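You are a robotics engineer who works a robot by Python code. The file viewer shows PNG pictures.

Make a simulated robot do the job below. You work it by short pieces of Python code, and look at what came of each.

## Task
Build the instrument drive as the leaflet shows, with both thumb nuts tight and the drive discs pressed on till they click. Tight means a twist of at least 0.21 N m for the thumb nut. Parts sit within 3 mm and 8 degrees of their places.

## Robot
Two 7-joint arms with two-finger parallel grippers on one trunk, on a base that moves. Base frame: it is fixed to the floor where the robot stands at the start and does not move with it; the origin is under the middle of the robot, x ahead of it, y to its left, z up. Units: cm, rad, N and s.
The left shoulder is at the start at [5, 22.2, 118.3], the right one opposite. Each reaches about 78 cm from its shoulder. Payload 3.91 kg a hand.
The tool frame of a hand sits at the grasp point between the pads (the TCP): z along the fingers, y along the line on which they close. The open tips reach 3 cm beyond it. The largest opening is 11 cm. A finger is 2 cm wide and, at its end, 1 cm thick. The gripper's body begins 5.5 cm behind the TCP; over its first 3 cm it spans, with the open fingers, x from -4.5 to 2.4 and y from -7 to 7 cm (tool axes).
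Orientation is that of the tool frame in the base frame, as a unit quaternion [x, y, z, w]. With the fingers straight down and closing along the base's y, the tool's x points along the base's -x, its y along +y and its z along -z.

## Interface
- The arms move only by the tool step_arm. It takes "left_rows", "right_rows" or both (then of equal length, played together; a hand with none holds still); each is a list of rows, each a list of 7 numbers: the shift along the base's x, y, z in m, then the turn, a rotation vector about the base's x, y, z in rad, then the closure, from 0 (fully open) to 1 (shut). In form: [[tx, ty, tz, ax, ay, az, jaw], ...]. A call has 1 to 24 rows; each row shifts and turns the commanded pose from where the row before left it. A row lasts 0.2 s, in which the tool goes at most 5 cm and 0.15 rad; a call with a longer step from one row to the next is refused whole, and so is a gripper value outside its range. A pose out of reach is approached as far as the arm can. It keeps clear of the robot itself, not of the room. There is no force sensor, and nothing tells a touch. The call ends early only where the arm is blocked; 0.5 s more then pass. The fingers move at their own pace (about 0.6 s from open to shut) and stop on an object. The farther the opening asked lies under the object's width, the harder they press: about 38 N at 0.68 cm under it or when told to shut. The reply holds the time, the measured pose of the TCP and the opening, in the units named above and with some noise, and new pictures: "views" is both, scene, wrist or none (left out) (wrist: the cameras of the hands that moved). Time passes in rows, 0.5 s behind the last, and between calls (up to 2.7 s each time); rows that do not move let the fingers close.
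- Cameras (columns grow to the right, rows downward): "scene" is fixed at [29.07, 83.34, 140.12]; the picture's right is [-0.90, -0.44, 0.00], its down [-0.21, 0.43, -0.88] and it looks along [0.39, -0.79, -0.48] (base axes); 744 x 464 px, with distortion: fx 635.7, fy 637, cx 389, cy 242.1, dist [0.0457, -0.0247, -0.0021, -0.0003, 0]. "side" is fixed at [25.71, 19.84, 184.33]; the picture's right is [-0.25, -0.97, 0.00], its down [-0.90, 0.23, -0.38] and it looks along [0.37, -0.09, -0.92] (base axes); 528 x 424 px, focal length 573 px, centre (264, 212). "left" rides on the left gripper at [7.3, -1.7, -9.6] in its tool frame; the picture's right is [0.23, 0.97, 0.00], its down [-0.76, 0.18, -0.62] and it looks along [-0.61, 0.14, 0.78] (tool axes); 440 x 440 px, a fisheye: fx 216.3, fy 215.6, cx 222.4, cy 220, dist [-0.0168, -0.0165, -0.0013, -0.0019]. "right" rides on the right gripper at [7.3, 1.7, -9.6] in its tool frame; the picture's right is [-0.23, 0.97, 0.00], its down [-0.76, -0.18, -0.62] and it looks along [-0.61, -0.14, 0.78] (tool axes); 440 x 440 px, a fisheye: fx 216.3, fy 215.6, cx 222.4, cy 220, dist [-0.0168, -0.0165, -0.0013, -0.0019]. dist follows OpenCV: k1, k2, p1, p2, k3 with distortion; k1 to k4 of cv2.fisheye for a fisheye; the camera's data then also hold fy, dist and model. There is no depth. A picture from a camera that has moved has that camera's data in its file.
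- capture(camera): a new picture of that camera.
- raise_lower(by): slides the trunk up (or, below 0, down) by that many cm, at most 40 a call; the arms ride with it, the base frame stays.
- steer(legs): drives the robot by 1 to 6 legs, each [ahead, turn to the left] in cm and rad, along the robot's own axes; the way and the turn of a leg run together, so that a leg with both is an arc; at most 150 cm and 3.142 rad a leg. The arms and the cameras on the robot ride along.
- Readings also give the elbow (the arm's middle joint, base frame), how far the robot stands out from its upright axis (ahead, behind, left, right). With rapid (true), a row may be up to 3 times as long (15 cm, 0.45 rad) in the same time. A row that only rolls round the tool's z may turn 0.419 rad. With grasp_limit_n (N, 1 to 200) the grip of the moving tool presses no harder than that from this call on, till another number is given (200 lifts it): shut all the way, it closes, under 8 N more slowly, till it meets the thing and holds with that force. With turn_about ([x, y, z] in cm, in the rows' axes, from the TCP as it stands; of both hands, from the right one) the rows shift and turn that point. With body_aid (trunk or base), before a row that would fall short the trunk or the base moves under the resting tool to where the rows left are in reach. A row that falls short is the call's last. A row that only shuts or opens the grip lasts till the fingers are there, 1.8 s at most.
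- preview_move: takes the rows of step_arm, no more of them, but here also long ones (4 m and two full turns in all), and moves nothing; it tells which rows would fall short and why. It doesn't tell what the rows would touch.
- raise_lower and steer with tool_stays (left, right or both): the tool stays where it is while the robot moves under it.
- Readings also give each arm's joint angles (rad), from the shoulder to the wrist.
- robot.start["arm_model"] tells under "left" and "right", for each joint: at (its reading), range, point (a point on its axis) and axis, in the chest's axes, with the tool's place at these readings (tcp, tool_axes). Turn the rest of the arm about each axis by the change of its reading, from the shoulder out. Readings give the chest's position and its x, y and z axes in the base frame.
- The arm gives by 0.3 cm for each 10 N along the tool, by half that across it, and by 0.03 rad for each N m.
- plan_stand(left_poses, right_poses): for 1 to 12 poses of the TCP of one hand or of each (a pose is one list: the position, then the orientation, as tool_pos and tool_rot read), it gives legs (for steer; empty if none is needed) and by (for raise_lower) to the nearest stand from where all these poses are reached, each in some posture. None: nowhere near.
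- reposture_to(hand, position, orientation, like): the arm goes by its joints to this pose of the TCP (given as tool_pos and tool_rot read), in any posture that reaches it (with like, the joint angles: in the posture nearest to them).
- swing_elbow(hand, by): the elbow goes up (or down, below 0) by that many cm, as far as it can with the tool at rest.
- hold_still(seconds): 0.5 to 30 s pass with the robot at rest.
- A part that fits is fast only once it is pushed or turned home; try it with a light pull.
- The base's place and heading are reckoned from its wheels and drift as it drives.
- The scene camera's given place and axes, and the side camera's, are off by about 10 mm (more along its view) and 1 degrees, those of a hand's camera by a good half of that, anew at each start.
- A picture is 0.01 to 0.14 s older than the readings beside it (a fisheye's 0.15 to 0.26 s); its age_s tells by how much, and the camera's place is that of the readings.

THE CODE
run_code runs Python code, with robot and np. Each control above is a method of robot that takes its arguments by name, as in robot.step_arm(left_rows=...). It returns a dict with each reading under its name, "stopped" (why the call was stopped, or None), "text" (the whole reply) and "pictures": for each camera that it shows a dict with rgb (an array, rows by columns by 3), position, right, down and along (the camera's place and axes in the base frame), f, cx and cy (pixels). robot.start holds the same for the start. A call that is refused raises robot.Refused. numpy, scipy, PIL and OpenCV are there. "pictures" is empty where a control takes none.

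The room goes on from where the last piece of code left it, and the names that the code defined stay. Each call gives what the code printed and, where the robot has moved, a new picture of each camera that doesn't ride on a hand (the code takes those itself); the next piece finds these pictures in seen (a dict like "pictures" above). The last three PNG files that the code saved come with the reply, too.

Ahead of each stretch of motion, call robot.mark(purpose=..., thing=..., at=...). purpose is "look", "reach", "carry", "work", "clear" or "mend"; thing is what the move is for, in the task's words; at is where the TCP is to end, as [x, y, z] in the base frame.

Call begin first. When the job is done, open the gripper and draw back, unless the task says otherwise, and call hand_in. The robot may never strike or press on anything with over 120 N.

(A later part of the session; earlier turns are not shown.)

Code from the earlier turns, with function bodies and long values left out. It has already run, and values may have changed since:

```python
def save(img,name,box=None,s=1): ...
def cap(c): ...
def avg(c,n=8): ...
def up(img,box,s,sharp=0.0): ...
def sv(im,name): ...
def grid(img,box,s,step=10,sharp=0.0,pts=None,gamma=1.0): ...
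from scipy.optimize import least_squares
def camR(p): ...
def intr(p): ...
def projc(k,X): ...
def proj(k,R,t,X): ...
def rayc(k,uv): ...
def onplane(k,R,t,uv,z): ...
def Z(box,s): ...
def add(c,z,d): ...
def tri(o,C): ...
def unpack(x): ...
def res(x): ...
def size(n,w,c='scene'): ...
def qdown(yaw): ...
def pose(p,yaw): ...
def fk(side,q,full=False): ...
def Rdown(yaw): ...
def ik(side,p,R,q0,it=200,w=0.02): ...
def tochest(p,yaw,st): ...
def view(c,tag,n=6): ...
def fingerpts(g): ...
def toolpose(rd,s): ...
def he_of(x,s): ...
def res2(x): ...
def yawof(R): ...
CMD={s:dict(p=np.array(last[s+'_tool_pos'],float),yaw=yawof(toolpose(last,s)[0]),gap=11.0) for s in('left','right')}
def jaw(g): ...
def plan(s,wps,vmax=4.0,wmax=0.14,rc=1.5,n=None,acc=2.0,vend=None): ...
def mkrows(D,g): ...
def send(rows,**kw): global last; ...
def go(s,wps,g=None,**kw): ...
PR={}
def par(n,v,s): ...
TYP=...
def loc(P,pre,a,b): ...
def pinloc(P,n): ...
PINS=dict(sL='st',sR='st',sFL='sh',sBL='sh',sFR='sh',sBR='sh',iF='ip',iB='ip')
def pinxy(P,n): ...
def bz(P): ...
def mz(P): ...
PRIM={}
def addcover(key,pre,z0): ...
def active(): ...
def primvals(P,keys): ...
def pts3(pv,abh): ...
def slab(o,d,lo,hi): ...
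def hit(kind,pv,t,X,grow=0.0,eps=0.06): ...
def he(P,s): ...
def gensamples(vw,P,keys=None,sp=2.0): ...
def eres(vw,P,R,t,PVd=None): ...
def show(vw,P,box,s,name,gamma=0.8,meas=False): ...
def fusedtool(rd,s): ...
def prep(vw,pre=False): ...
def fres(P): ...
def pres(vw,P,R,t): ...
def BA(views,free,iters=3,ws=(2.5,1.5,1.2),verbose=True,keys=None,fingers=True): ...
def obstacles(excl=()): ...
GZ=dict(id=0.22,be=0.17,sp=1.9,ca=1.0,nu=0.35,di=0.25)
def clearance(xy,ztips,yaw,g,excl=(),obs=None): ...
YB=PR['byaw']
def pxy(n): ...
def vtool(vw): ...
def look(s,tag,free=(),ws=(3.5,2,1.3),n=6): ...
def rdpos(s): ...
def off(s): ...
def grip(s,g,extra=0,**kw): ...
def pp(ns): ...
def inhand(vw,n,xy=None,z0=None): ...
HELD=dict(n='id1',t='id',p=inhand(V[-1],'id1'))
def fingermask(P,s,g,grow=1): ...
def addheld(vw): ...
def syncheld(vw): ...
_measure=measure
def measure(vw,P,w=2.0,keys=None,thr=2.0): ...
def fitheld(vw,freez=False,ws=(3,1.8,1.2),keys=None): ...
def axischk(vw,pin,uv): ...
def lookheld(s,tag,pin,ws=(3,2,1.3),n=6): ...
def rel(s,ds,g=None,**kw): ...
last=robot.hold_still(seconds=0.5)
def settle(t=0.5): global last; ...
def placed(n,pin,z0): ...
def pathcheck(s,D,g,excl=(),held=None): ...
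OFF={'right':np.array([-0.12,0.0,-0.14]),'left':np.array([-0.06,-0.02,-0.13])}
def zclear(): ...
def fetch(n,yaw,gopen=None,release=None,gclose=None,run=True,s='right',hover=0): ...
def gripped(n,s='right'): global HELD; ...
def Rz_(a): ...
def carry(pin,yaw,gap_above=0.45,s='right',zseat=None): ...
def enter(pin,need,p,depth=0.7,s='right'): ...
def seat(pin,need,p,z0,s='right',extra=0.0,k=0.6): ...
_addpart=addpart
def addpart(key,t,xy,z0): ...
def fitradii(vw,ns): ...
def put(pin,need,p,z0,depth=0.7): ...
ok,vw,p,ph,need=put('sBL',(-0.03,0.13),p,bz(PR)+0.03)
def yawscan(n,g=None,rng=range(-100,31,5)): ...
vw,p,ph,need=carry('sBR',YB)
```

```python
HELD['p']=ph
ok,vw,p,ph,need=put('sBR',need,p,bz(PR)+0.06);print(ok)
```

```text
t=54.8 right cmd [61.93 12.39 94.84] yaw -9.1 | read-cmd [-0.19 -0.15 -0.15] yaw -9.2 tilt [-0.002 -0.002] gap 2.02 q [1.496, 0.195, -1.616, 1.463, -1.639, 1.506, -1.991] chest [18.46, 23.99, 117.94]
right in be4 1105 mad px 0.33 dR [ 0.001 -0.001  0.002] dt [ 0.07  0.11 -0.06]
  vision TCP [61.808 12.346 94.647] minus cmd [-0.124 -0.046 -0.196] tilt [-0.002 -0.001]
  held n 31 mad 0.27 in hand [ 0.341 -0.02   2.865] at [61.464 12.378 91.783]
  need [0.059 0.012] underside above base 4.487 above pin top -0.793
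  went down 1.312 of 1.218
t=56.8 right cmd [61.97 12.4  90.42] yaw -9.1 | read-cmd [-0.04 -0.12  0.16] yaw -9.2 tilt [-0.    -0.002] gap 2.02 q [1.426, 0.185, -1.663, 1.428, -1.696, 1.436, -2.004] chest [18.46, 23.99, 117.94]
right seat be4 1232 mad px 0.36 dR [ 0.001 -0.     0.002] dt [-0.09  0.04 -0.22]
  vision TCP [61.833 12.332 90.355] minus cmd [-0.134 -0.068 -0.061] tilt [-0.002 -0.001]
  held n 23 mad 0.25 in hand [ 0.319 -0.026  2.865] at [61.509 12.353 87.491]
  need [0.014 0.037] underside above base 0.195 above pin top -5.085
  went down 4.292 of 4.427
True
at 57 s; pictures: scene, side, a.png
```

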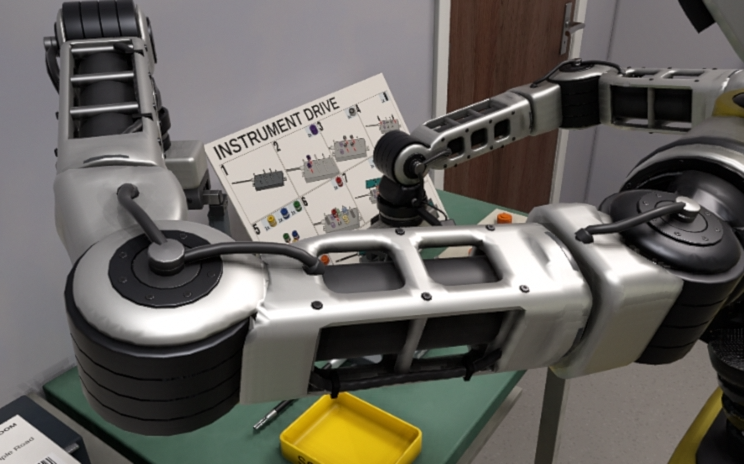

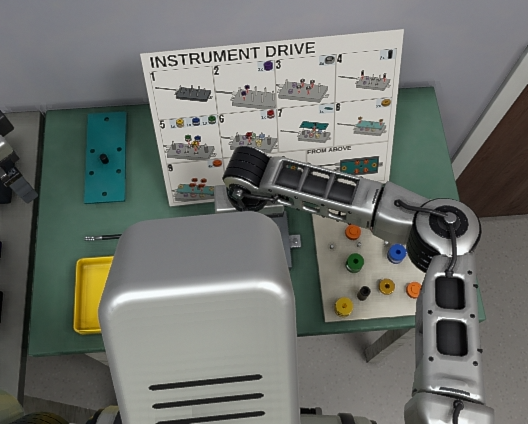

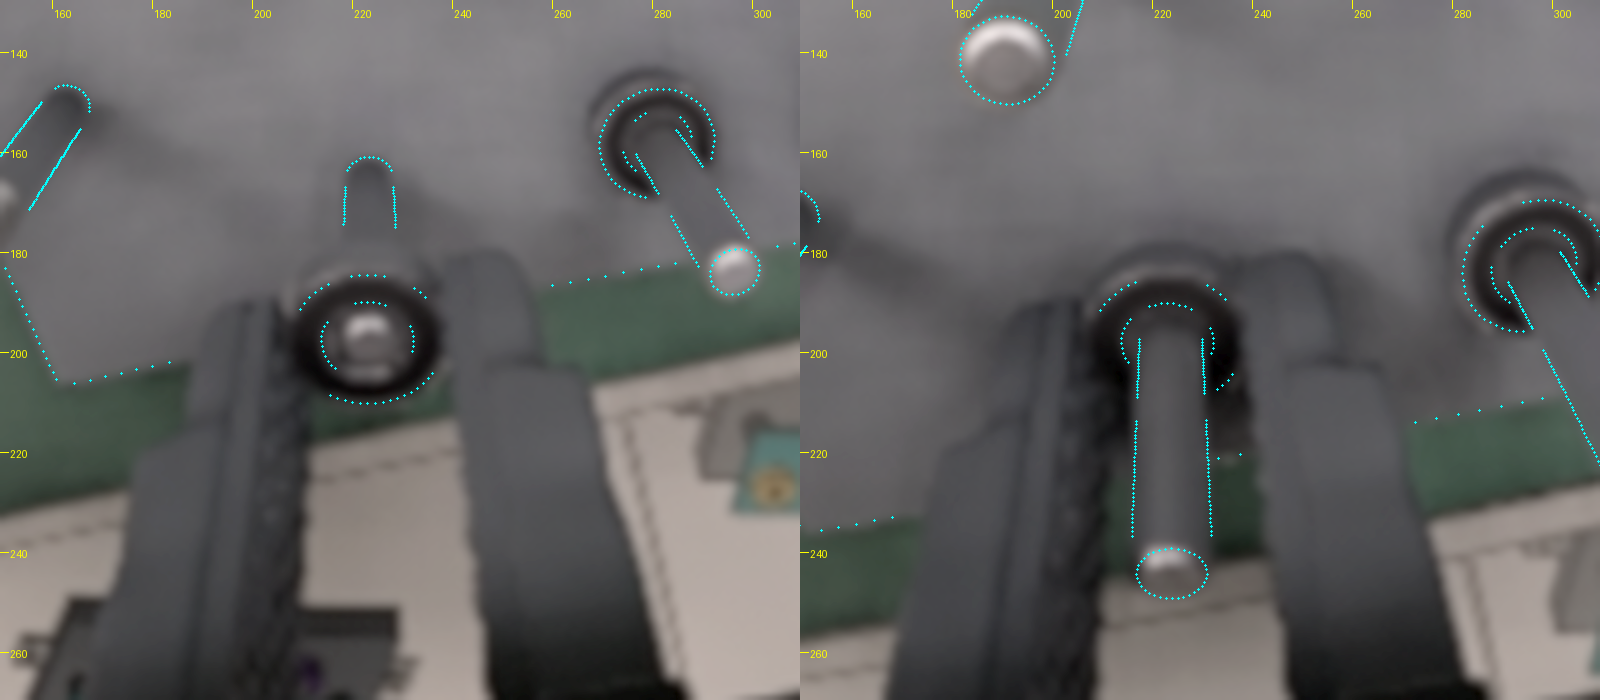

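```python
placed('be4','sBR',bz);EXCL=['Pbe4','sBR'];OFF['right']=np.array([-0.15,-0.07,-0.08])
fetch('be2',np.radians(-14),release=3.0,gopen=3.0)
vw=gripped('be2');OFF['right']=np.array([-0.14,-0.05,-0.17])
assert abs(last['right_finger_gap']-2.03)<0.15
vw,p,ph,need=carry('sFL',YB)
show(vw,PR,(100,120,340,260),5,'a.png',gamma=0.7);
```

```text
rows 13 exit (np.float64(1.22), 'Pbe1', array([61.8, 12.3, 90.3, -0.2])) entry (np.float64(1.58), 'd2', array([ 59.2, -14.2,  89.9,  -0.2]))
t=57.8 right cmd [61.97 12.4  90.42] yaw -9.1 | read-cmd [-0.05 -0.11  0.16] yaw -9.2 tilt [-0.002 -0.002] gap 3.02 q [1.426, 0.183, -1.663, 1.428, -1.696, 1.436, -2.004] chest [18.46, 23.99, 117.94]
t=61.5 right cmd [ 59.33 -14.16  88.81] yaw -14.0 | read-cmd [-0.01 -0.12  0.14] yaw -14.3 tilt [-0.004  0.   ] gap 2.05 q [1.381, 0.789, -1.635, 1.463, -1.681, 1.365, -2.48] chest [18.46, 23.99, 118.35]
right grip be2 622 mad px 0.33 dR [-0.002 -0.    -0.001] dt [ 0.04  0.05 -0.15]
  vision TCP minus cmd [ 0.032 -0.065 -0.008] tilt [-0.004 -0.002] map in hand [ 0.166 -0.042  2.892]
  held n 56 mad 0.59 in hand [ 0.236 -0.035  2.892] at [ 59.114 -14.207  85.912]
rows 13 (np.float64(1.58), 'd2', array([ 59.2, -14.2,  89.8,  -0.2]))
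t=65.1 right cmd [57.53 17.98 96.09] yaw -9.1 | read-cmd [-0.   -0.21 -0.17] yaw -9.1 tilt [-0.004  0.   ] gap 2.05 q [1.504, 0.115, -1.602, 1.595, -1.634, 1.532, -1.78] chest [18.51, 23.98, 118.14]
right hov be2 924 mad px 0.34 dR [ 0.002 -0.001 -0.   ] dt [ 0.01  0.08 -0.06]
  vision TCP [57.505 17.792 95.882] minus cmd [-0.029 -0.192 -0.207] tilt [-0.001 -0.   ]
  held n 35 mad 0.42 in hand [ 0.202 -0.039  2.892] at [57.296 17.785 92.99 ]
  need [-0.141  0.152] underside above base 5.694 above pin top 0.414
at 66 s; pictures: scene, side, a.png
```

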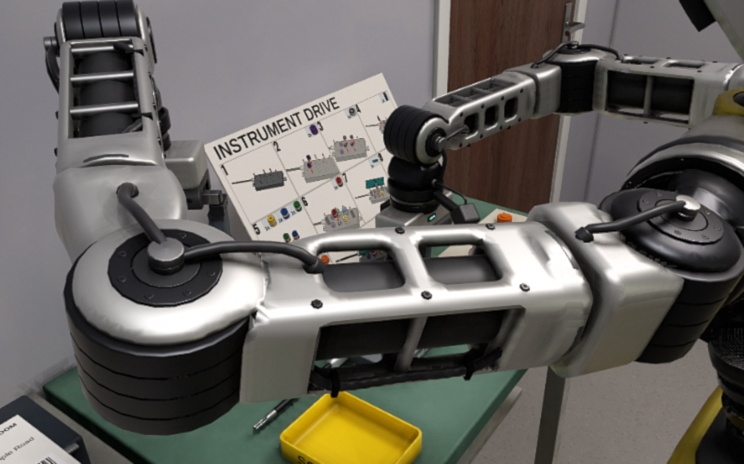

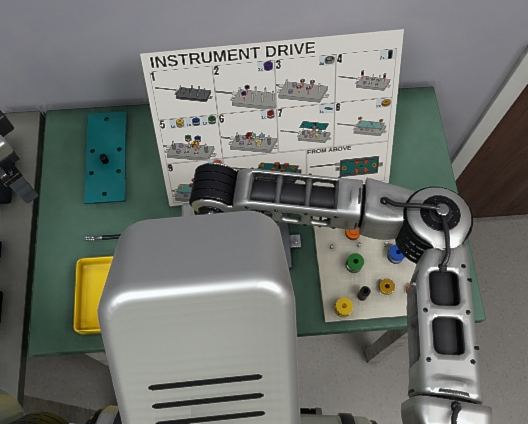

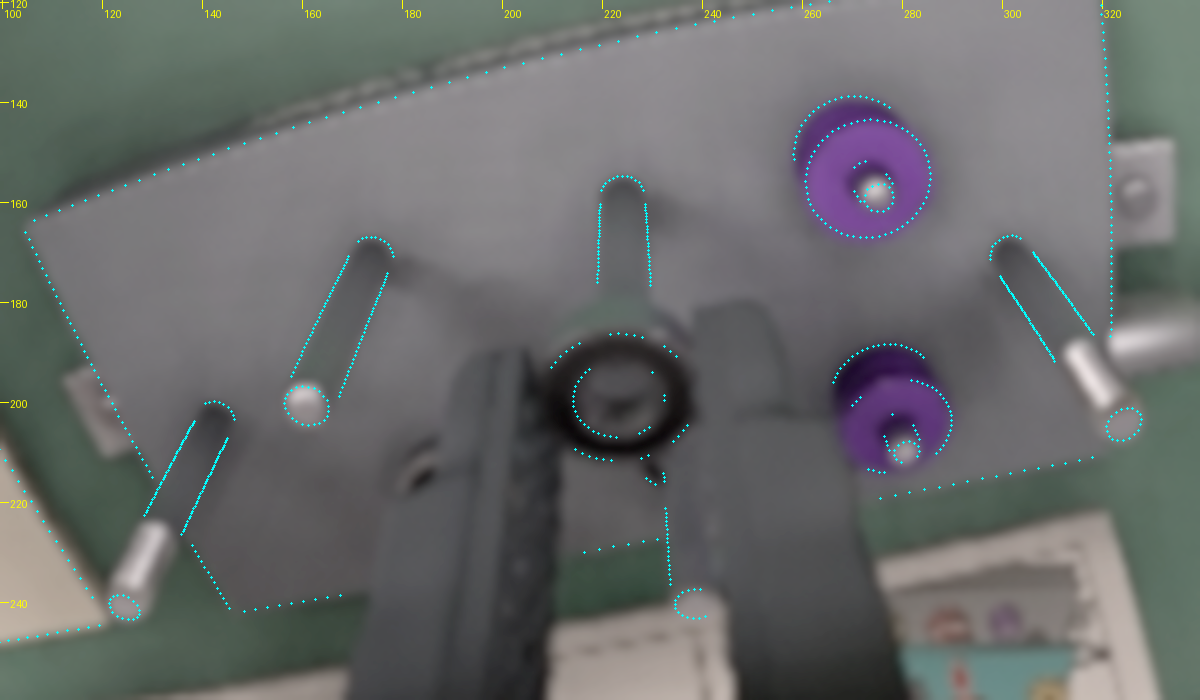

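```python
HELD['p']=ph
ok,vw,p,ph,need=put('sFL',need+np.array([0.01,0]),p,bz(PR)+0.04);print(ok)
assert ok
placed('be2','sFL',bz);EXCL=['Pbe2','sFL'];OFF['right']=np.array([0.0,-0.07,-0.05])
yawscan('be3',2.8,range(-30,10,3))
fetch('be3',np.radians(-15),release=3.0,gopen=2.7,hover=1.6)
def hoverlook(n,s='right'):
    settle();vw=look(s,'pre '+n,free=[n+'x',n+'y']);Rt,tt=vtool(vw);t=TYP[n]
    d=np.r_[pxy(n),mz(PR)+GZ[t]+PR['ztip']]-(tt+np.r_[Rt[:2,2]*2.4,0]);print('  to go',d.round(3));return vw,d
vw,d=hoverlook('be3');show(vw,PR,(120,120,330,260),5,'b.png',gamma=0.7);
```

```text
t=66.8 right cmd [57.4  18.14 94.97] yaw -9.1 | read-cmd [-0.16 -0.2  -0.1 ] yaw -9.2 tilt [-0.    -0.004] gap 2.05 q [1.491, 0.11, -1.62, 1.597, -1.653, 1.52, -1.77] chest [18.53, 23.97, 118.14]
right in be2 878 mad px 0.34 dR [ 0.    -0.001 -0.001] dt [0.06 0.06 0.02]
  vision TCP [57.302 17.997 94.894] minus cmd [-0.102 -0.14  -0.081] tilt [ 0.    -0.004]
  held n 35 mad 0.31 in hand [ 0.208 -0.053  2.892] at [57.088 17.966 92.002]
  need [ 0.067 -0.029] underside above base 4.705 above pin top -0.575
  went down 0.988 of 1.114
t=69.0 right cmd [57.44 18.12 90.31] yaw -9.1 | read-cmd [-0.09 -0.14 -0.04] yaw -9.1 tilt [-0.002 -0.002] gap 2.05 q [1.415, 0.099, -1.684, 1.557, -1.724, 1.445, -1.787] chest [18.5, 23.98, 118.14]
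right seat be2 842 mad px 0.43 dR [ 0.002 -0.001  0.   ] dt [ 0.01 -0.01 -0.01]
  vision TCP [57.359 17.975 90.237] minus cmd [-0.084 -0.145 -0.072] tilt [-0.002 -0.   ]
  held n 27 mad 0.22 in hand [ 0.199 -0.037  2.892] at [57.153 17.969 87.346]
  need [ 0.003 -0.031] underside above base 0.049 above pin top -5.231
  went down 4.656 of 4.665
True
be3 -30:0.5 -27:0.5 -24:0.5 -21:0.5 -18:0.6 -15:0.6 -12:0.6 -9:0.5 -6:0.5 -3:0.5 0:0.4 3:0.4 6:0.4 9:0.4
rows 13 exit (np.float64(0.47), 'Pid2', array([57.4, 18. , 90.3, -0.2])) entry (np.float64(2.72), 'blue', array([ 56.3, -10.3,  91.5,  -0.3]))
t=70.1 right cmd [57.44 18.12 90.31] yaw -9.1 | read-cmd [-0.09 -0.14 -0.06] yaw -9.1 tilt [-0.002 -0.002] gap 3.02 q [1.414, 0.101, -1.684, 1.559, -1.724, 1.443, -1.785] chest [18.51, 23.98, 118.14]
t=73.1 right cmd [ 56.3  -10.22  90.38] yaw -15.0 | read-cmd [-0.1  -0.18 -0.06] yaw -14.9 tilt [0. 0.] gap 2.72 q [1.417, 0.841, -1.655, 1.696, -1.7, 1.388, -2.288] chest [18.51, 23.98, 118.19]
right pre be3 978 mad px 0.38 dR [0.001 0.001 0.002] dt [ 0.08  0.01 -0.05]
  vision TCP [ 56.275 -10.364  90.305] minus cmd [-0.029 -0.148 -0.076] tips-cmd xy [-0.027 -0.147] tilt [0.001 0.001] yaw -14.84
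  to go [ 0.011  0.097 -1.574]
at 74 s; pictures: scene, side, a.png, b.png
```

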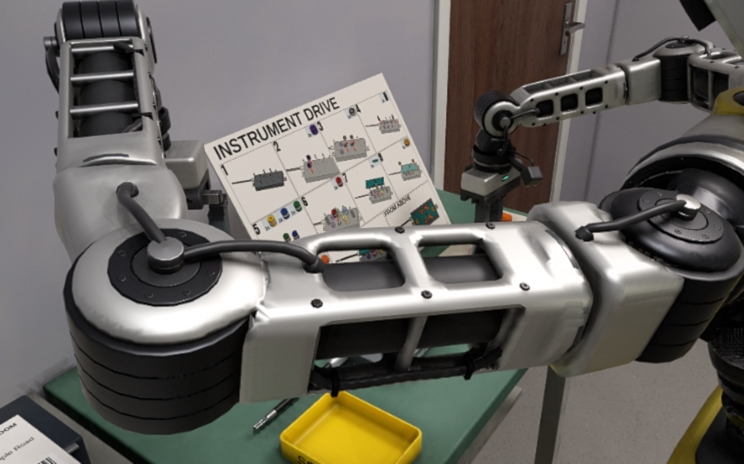

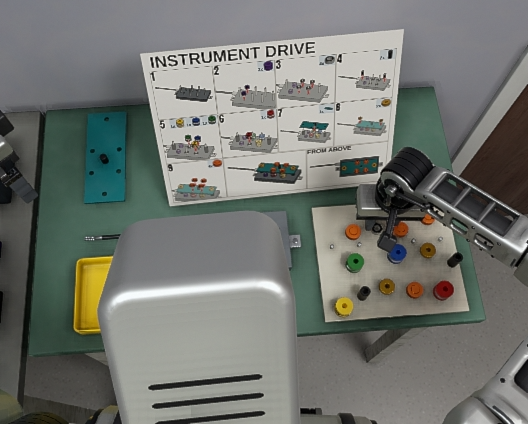

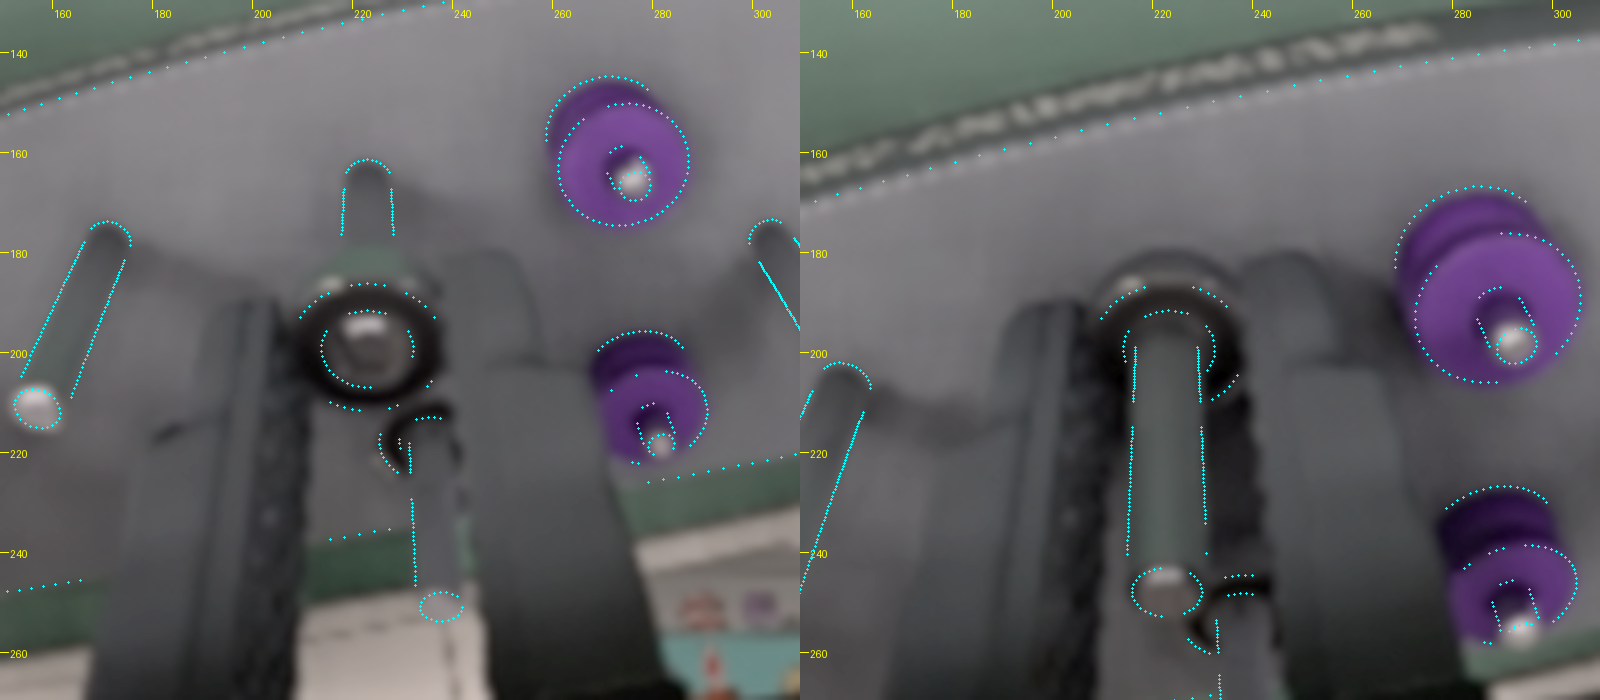

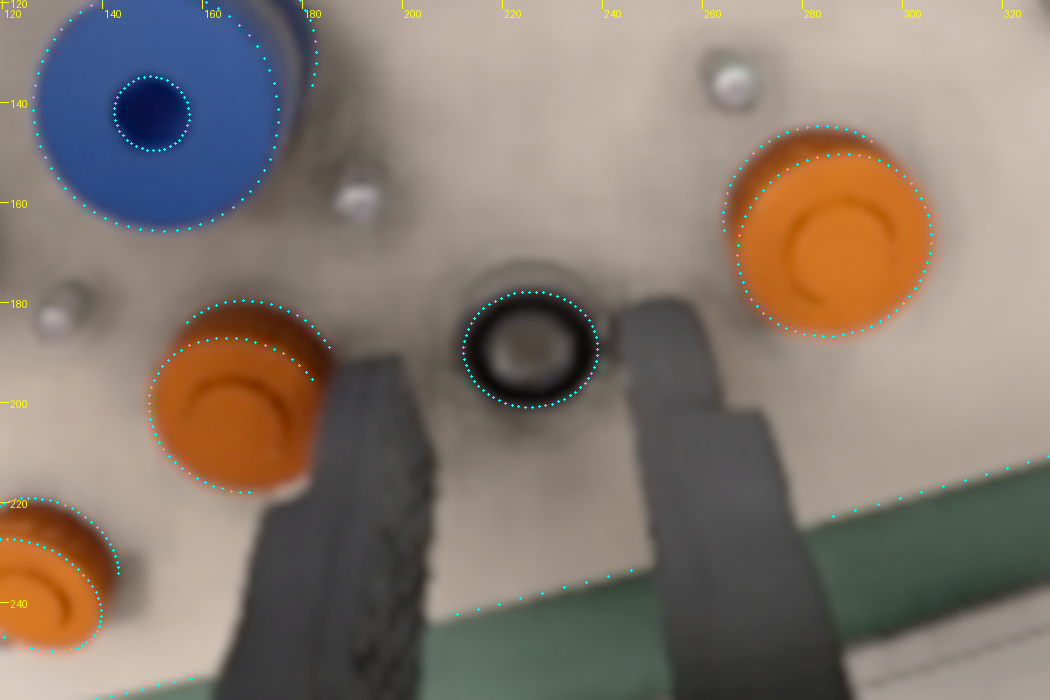

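```python
def godown(n,d,gclose=None,s='right'):
    t=TYP[n];w=2*PR['r_'+t];g=CMD[s]['gap'];d=d+Rdown(CMD[s]['yaw'])@np.array([0,0.03,0])
    rows=mkrows([np.r_[d[0],d[1],0.25*d[2],0],[0,0,0.45*d[2],0],[0,0,0.3*d[2],0],[0,0,0,0]],g)+[[0,0,0,0,0,0,jaw(gclose or w-0.55)]]
    return send({s:rows})
godown('be3',d)
vw=gripped('be3');OFF['right']=np.array([-0.08,-0.15,-0.17])
assert abs(last['right_finger_gap']-2.03)<0.15
vw,p,ph,need=carry('sFR',YB)
show(vw,PR,(100,120,340,260),5,'a.png',gamma=0.7);
```

```text
t=75.1 right cmd [ 56.32 -10.09  88.81] yaw -15.0 | read-cmd [-0.13 -0.33 -0.06] yaw -14.9 tilt [ 0.002 -0.   ] gap 2.03 q [1.389, 0.831, -1.665, 1.682, -1.721, 1.36, -2.288] chest [18.49, 24.0, 118.19]
right grip be3 904 mad px 0.36 dR [-0.    -0.     0.001] dt [0.07 0.15 0.04]
  vision TCP minus cmd [-0.06  -0.173 -0.012] tilt [ 0. -0.] map in hand [-0.025  0.004  2.883]
  held n 54 mad 0.41 in hand [ 0.007 -0.013  2.883] at [ 56.252 -10.275  85.912]
rows 11 (np.float64(0.92), 'd3', array([ 56.2, -10.2,  90.1,  -0.3]))
t=78.3 right cmd [56.49 13.37 96.08] yaw -9.1 | read-cmd [-0.07 -0.05 -0.18] yaw -9.3 tilt [-0.004  0.002] gap 2.03 q [1.504, 0.267, -1.604, 1.717, -1.637, 1.529, -1.806] chest [18.48, 23.98, 118.28]
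right hov be3 1124 mad px 0.33 dR [ 0.001 -0.001  0.001] dt [0.02 0.03 0.11]
  vision TCP [56.438 13.359 96.026] minus cmd [-0.052 -0.009 -0.053] tilt [-0.004  0.003]
  held n 33 mad 0.31 in hand [-0.009 -0.04   2.883] at [56.428 13.327 93.143]
  need [-0.027 -0.121] underside above base 5.847 above pin top 0.567
at 79 s; pictures: scene, side, a.png
```

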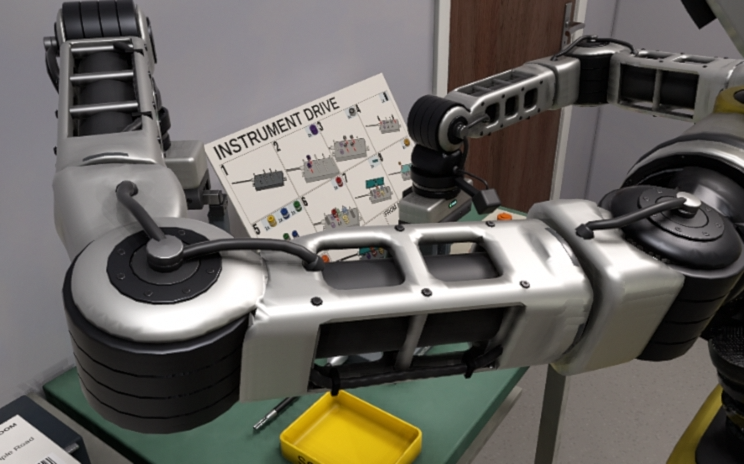

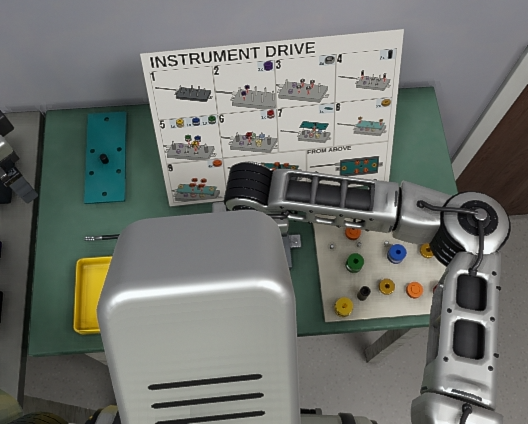

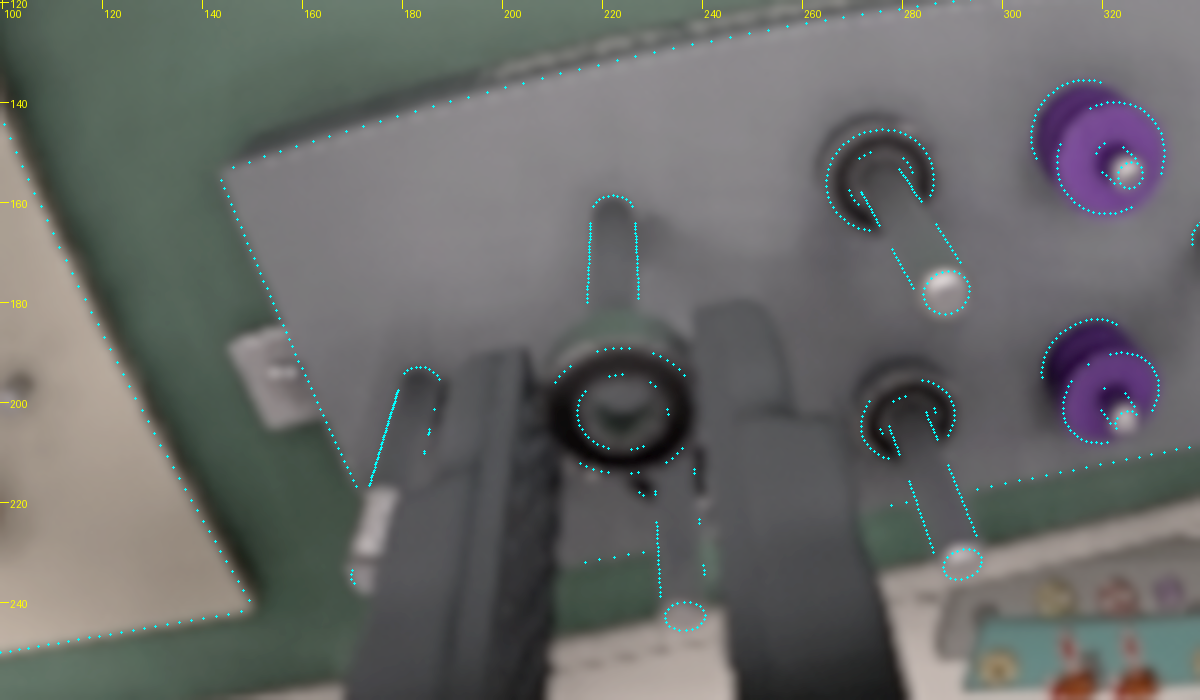

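```python
HELD['p']=ph
ok,vw,p,ph,need=put('sFR',need+np.array([0.01,0]),p,bz(PR)+0.04);print(ok)
assert ok
placed('be3','sFR',bz);EXCL=['Pbe3','sFR'];OFF['right']=np.array([0.05,-0.1,-0.05])
GZ['sp']=1.3
yawscan('sp2',2.7);yawscan('sp1',2.7)
fetch('sp2',np.radians(-45),release=3.0,gopen=2.65,hover=2.8)
vw,d=hoverlook('sp2');show(vw,PR,(120,120,330,260),5,'b.png',gamma=0.7);
```

```text
t=80.0 right cmd [56.47 13.25 94.81] yaw -9.1 | read-cmd [-0.16 -0.09  0.21] yaw -9.3 tilt [-0.004  0.002] gap 2.03 q [1.485, 0.271, -1.62, 1.716, -1.658, 1.511, -1.808] chest [18.48, 23.99, 118.28]
right in be3 1124 mad px 0.33 dR [ 0.    -0.001  0.001] dt [ 0.09  0.03 -0.19]
  vision TCP [56.392 13.201 94.828] minus cmd [-0.081 -0.047  0.016] tilt [-0.004  0.003]
  held n 33 mad 0.31 in hand [-0.015 -0.049  2.883] at [56.386 13.158 91.945]
  need [0.015 0.049] underside above base 4.649 above pin top -0.631
  went down 1.198 of 1.267
t=82.0 right cmd [56.48 13.28 90.2 ] yaw -9.1 | read-cmd [-0.18 -0.14 -0.08] yaw -9.3 tilt [0. 0.] gap 2.03 q [1.408, 0.258, -1.684, 1.684, -1.745, 1.436, -1.813] chest [18.47, 23.98, 118.28]
right seat be3 937 mad px 0.43 dR [0.001 0.001 0.001] dt [0.04 0.08 0.07]
  vision TCP [56.337 13.223 90.191] minus cmd [-0.145 -0.054 -0.012] tilt [0.002 0.001]
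  held n 29 mad 0.39 in hand [-0.011 -0.049  2.883] at [56.344 13.175 87.309]
  need [0.057 0.032] underside above base 0.012 above pin top -5.268
  went down 4.637 of 4.609
True
sp2 -100:1.2 -95:1.4 -90:1.5 -85:1.6 -80:1.8 -75:1.7 -70:1.7 -65:1.7 -60:1.8 -55:1.6 -50:1.4 -45:1.2 -40:1.0 -35:0.9 -30:0.8 -25:0.6 -20:0.5 -15:0.4 -10:0.3 -5:0.2 0:0.2 5:0.3 10:0.4 15:0.4 20:0.4 25:0.4 30:0.4
sp1 -100:1.9 -95:1.7 -90:1.5 -85:1.4 -80:1.2 -75:1.1 -70:1.0 -65:1.0 -60:1.0 -55:1.0 -50:1.1 -45:1.1 -40:1.2 -35:1.1 -30:1.1 -25:1.0 -20:1.0 -15:1.0 -10:1.0 -5:1.0 0:1.1 5:1.3 10:1.4 15:1.6 20:1.8 25:2.0 30:2.0
rows 10 exit (np.float64(1.22), 'Pbe2', array([56.5, 13.2, 91. , -0.2])) entry (9, None, None)
t=83.0 right cmd [56.48 13.28 90.2 ] yaw -9.1 | read-cmd [-0.19  0.09  0.06] yaw -9.2 tilt [ 0.002 -0.   ] gap 3.01 q [1.408, 0.257, -1.684, 1.686, -1.747, 1.436, -1.812] chest [18.48, 23.99, 118.28]
t=85.4 right cmd [44.85 -3.89 92.71] yaw -45.0 | read-cmd [-0.12 -0.23 -0.2 ] yaw -45.3 tilt [-0.004 -0.   ] gap 2.62 q [1.436, 1.005, -1.677, 2.251, -1.765, 1.45, -1.372] chest [18.41, 24.0, 118.14]
right pre sp2 649 mad px 0.24 dR [-0.     0.003  0.001] dt [ 0.09  0.08 -0.05]
  vision TCP [44.825 -4.02  92.504] minus cmd [-0.025 -0.129 -0.207] tips-cmd xy [-0.033 -0.134] tilt [-0.004 -0.002] yaw -45.1
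  to go [ 0.065  0.06  -2.643]
at 86 s; pictures: scene, side, a.png, b.png
```

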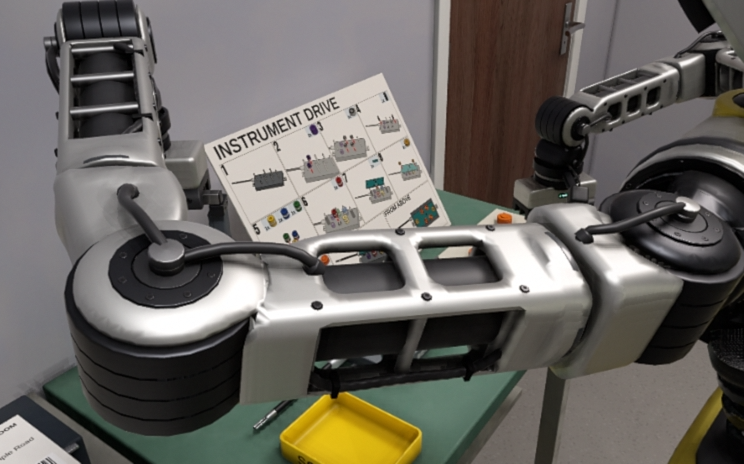

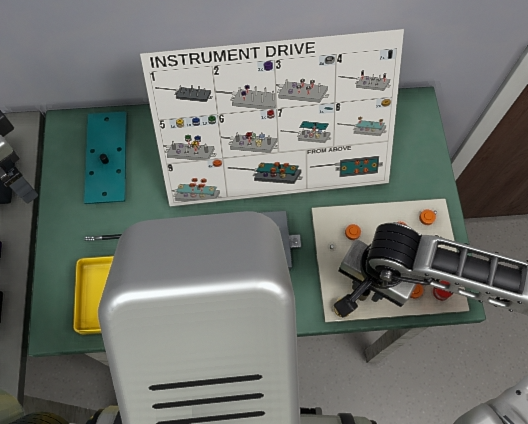

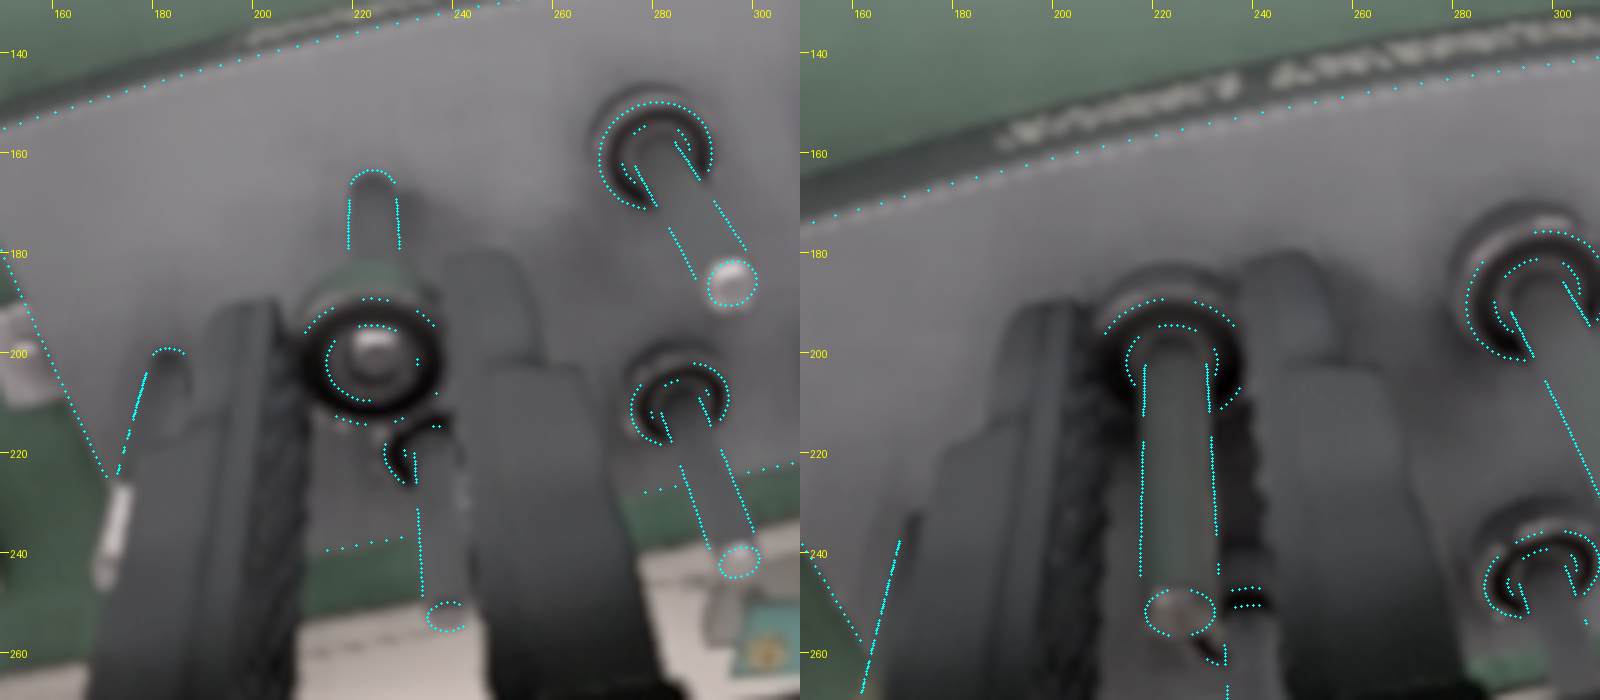

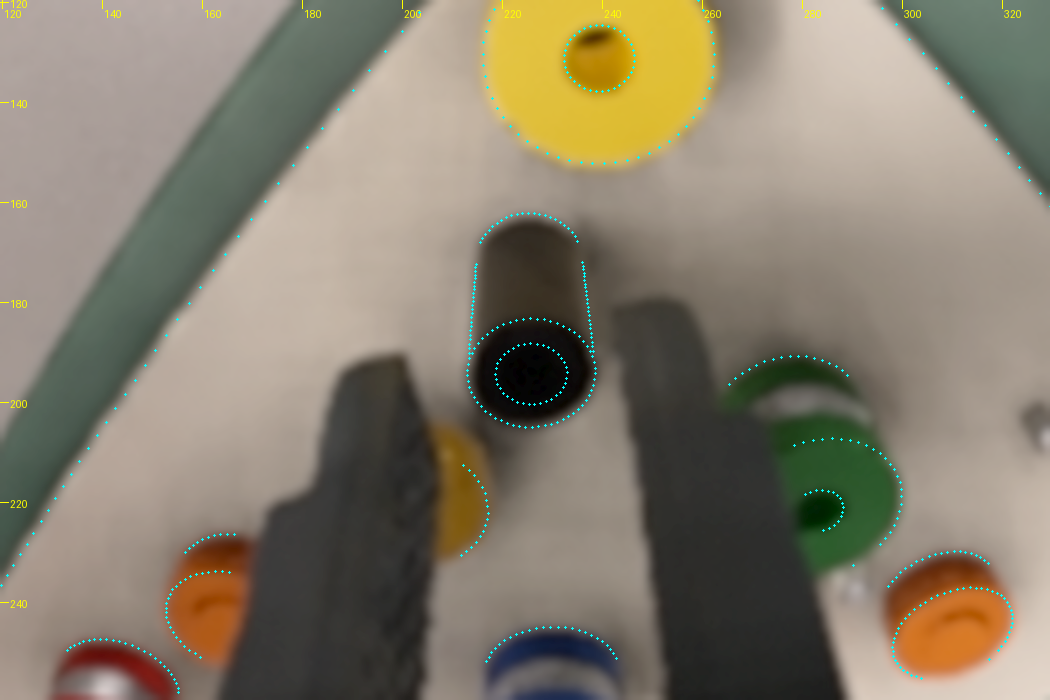

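```python
godown('sp2',d)
vw=gripped('sp2');OFF['right']=np.array([-0.1,-0.08,-0.12]);im1=show(vw,PR,(150,130,310,270),5,None,gamma=0.6)
assert abs(last['right_finger_gap']-1.65)<0.2
vw,p,ph,need=carry('sL',YB)
sv(np.hstack([im1,show(vw,PR,(120,130,310,270),5,None,gamma=0.6)]),'a.png')
```

```text
t=87.9 right cmd [44.94 -3.81 90.07] yaw -45.0 | read-cmd [-0.16 -0.05 -0.11] yaw -45.1 tilt [-0.003 -0.001] gap 1.65 q [1.382, 0.984, -1.707, 2.22, -1.833, 1.407, -1.368] chest [18.41, 24.0, 118.14]
right grip sp2 471 mad px 0.23 dR [-0.001  0.     0.001] dt [0.22 0.03 0.  ]
  vision TCP minus cmd [ 0.06  -0.019 -0.104] tilt [-0.003 -0.002] map in hand [-0.017 -0.163  4.053]
  held n 35 mad 0.54 in hand [-0.007  0.023  4.052] at [45.008 -3.826 85.912]
rows 13 (np.float64(1.27), 'yellow', array([44.8, -3.9, 89.9, -0.8]))
t=91.5 right cmd [60.91 24.51 97.72] yaw -9.1 | read-cmd [-0.17  0.07 -0.09] yaw -9.2 tilt [0. 0.] gap 1.65 q [1.548, -0.145, -1.583, 1.272, -1.59, 1.555, -1.845] chest [18.41, 24.07, 117.92]
right hov sp2 778 mad px 0.33 dR [0.001 0.002 0.001] dt [0.02 0.03 0.01]
  vision TCP [60.762 24.584 97.655] minus cmd [-0.147  0.078 -0.064] tilt [-0.002  0.001]
  held n 42 mad 0.61 in hand [ 0.031 -0.054  4.052] at [60.717 24.537 93.603]
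  need [ 0.103 -0.09 ] underside above base 6.306 above pin top 0.506
at 92 s; pictures: scene, side, a.png
```

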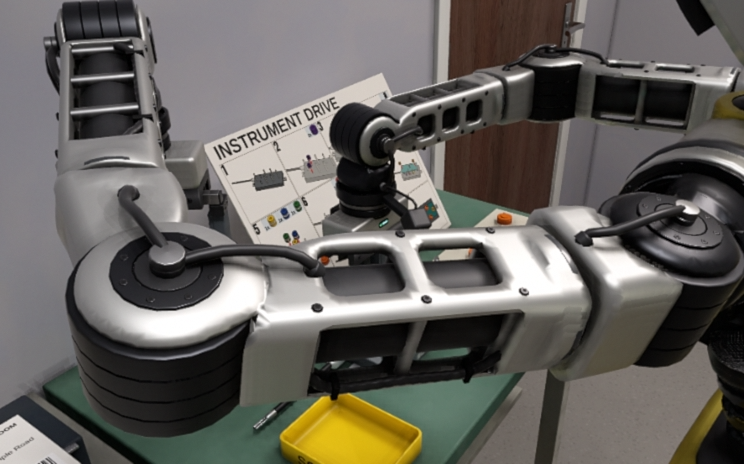

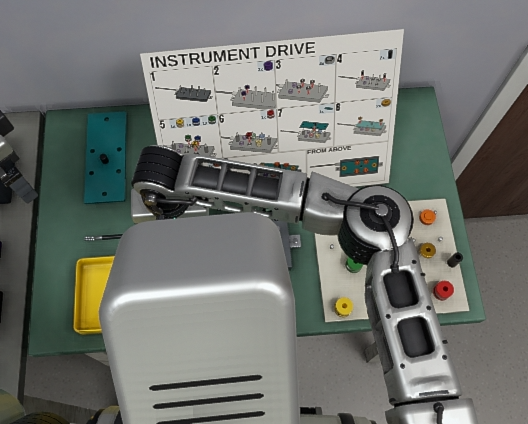

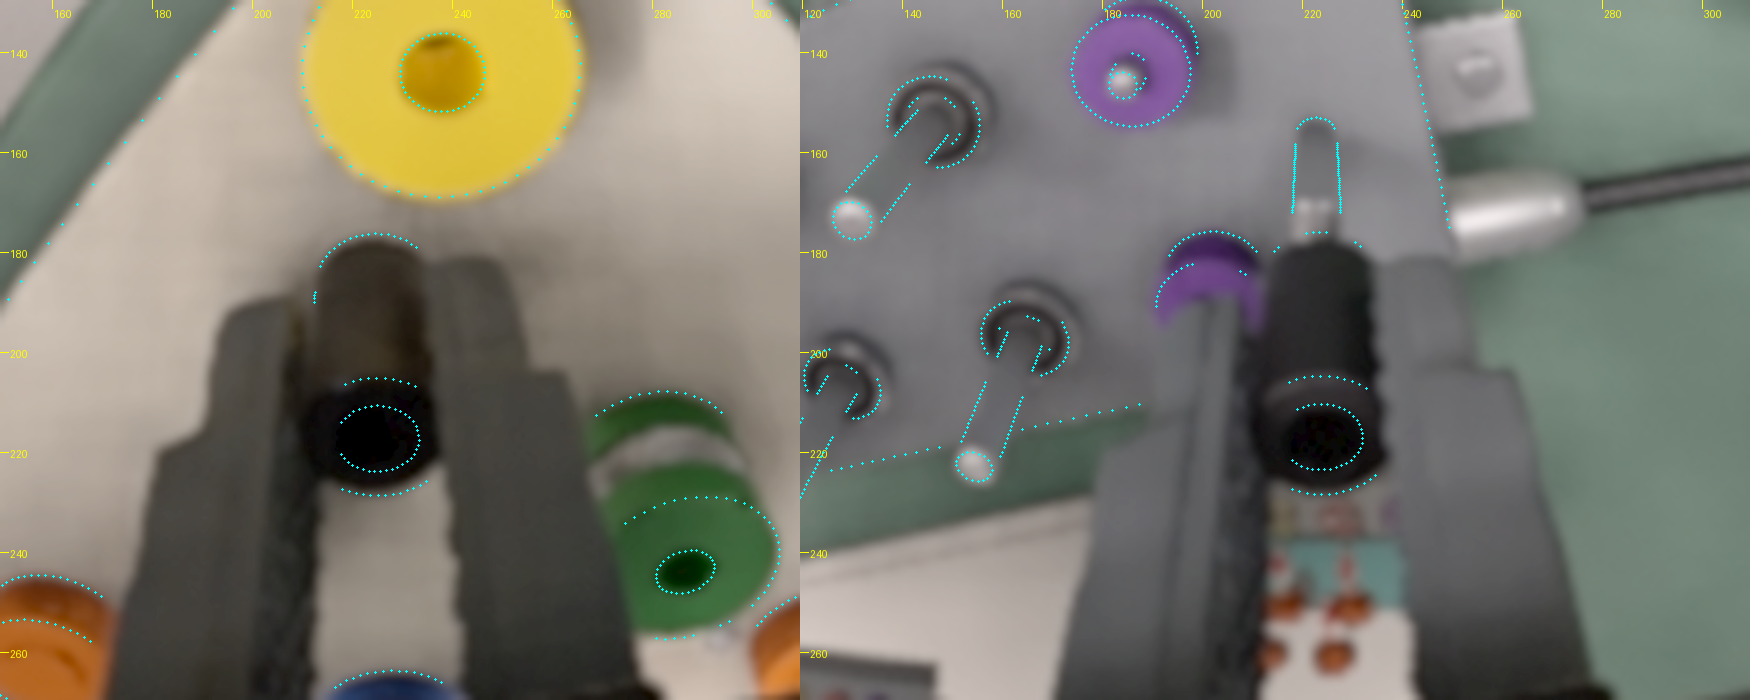

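```python
HELD['p']=np.array([0.01,-0.035,4.052])
ok,vw,p,ph,need=put('sL',np.array([0.08,-0.105]),p,bz(PR)+0.04);print(ok)
assert ok
placed('sp2','sL',bz);EXCL=['Psp2','sL'];OFF['right']=np.array([-0.02,-0.13,-0.12])
fetch('sp1',np.radians(-30),release=2.55,gopen=2.55,hover=2.8)
vw,d=hoverlook('sp1');show(vw,PR,(120,120,330,260),5,'b.png',gamma=0.7);
```

```text
t=93.2 right cmd [60.99 24.4  96.51] yaw -9.1 | read-cmd [-0.2  -0.16  0.04] yaw -9.1 tilt [-0.002  0.004] gap 1.64 q [1.527, -0.138, -1.599, 1.272, -1.604, 1.534, -1.85] chest [18.4, 24.08, 117.92]
right in sp2 775 mad px 0.36 dR [-0.001  0.001 -0.001] dt [ 0.03  0.15 -0.08]
  vision TCP [60.817 24.391 96.472] minus cmd [-0.172 -0.01  -0.04 ] tilt [-0.003  0.004]
  held n 32 mad 0.30 in hand [ 0.06  -0.061  4.052] at [60.738 24.355 92.42 ]
  need [0.082 0.093] underside above base 5.124 above pin top -0.676
  went down 1.182 of 1.206
t=95.3 right cmd [61.04 24.46 91.43] yaw -9.1 | read-cmd [-0.17  0.03  0.03] yaw -9.2 tilt [-0.002  0.   ] gap 1.64 q [1.443, -0.152, -1.67, 1.237, -1.665, 1.454, -1.859] chest [18.39, 24.07, 117.92]
right seat sp2 731 mad px 0.41 dR [-0.    -0.003  0.   ] dt [-0.05 -0.04 -0.04]
  vision TCP [60.816 24.454 91.417] minus cmd [-0.222 -0.002 -0.011] tilt [ 0.001 -0.   ]
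  held n 26 mad 0.21 in hand [-0.052 -0.027  4.052] at [60.867 24.419 87.365]
  need [-0.047  0.029] underside above base 0.069 above pin top -5.731
  went down 5.055 of 5.084
True
rows 17 exit (np.float64(0.37), 'Pid1', array([61. , 24.3, 91.7, -0.2])) entry (9, None, None)
t=96.6 right cmd [61.04 24.46 91.43] yaw -9.1 | read-cmd [-0.17 -0.18 -0.14] yaw -9.2 tilt [-0.002  0.   ] gap 2.54 q [1.442, -0.152, -1.672, 1.236, -1.665, 1.452, -1.861] chest [18.41, 24.06, 117.92]
t=98.0 right cmd [ 46.95 -21.53  92.78] yaw -30.0 | read-cmd [13.29 44.5   3.02] yaw -11.0 tilt [0.036 0.065] gap 3.33 q [1.51, -0.03, -1.599, 1.419, -1.637, 1.459, -1.777] chest [18.54, 24.13, 117.85]
STOPPED stopped in row 5 (right hand): the arm was blocked; the commanded pose is now the measured one time_s: 98.0
left_tool_pos: [71.05, 47.27, 110.82]
left_tool_rot: [0.499, 0.866, 0.001, -0.001]
left_finger_gap: 11.0
left_joint angles: [1.819, 1.126, -1.503, 1.611, 1.691, -1.859, -0.262]
left_elbow: [50.27, 64.97, 121.69]
right_tool_pos: [60.24, 22.97, 95.8]
right_tool_rot: [0.095, 0.995, 0.034, 0.015]
right_finger_gap: 3.33
right_joint angles: [1.51, -0.03, -1.599, 1.419, -1.637, 1.459, -1.777]
right_elbow: [46.33, -3.83, 116.17]
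right joints allow a turn about the tool's z of: [4.712, -1.222]
trunk travel left (down, up): [-42.0, 6.3]
robot x, y, heading: [17.99, 24.28, -0.276]
stands out: [49.9, 29.3, 54.4, 29.3]
chest position: [18.54, 24.13, 117.85]
chest axes: [[0.9616, -0.2744, -0.0006], [0.2744, 0.9616, -0.001], [0.0008, 0.0008, 1.0]]
stopped in row 5 (right hand): the arm was blocked; the commanded pose is now the measured one
right pre sp1 845 mad px 0.38 dR [-0.001 -0.001 -0.   ] dt [-0.03 -0.04  0.07]
  vision TCP [60.149 22.852 96.   ] minus cmd [13.197 44.386  3.22 ] tips-cmd xy [13.26  44.506] tilt [0.029 0.054] yaw -10.84
  to go [-13.181 -44.558  -6.14 ]
at 98 s; pictures: scene, side, a.png, b.png
```

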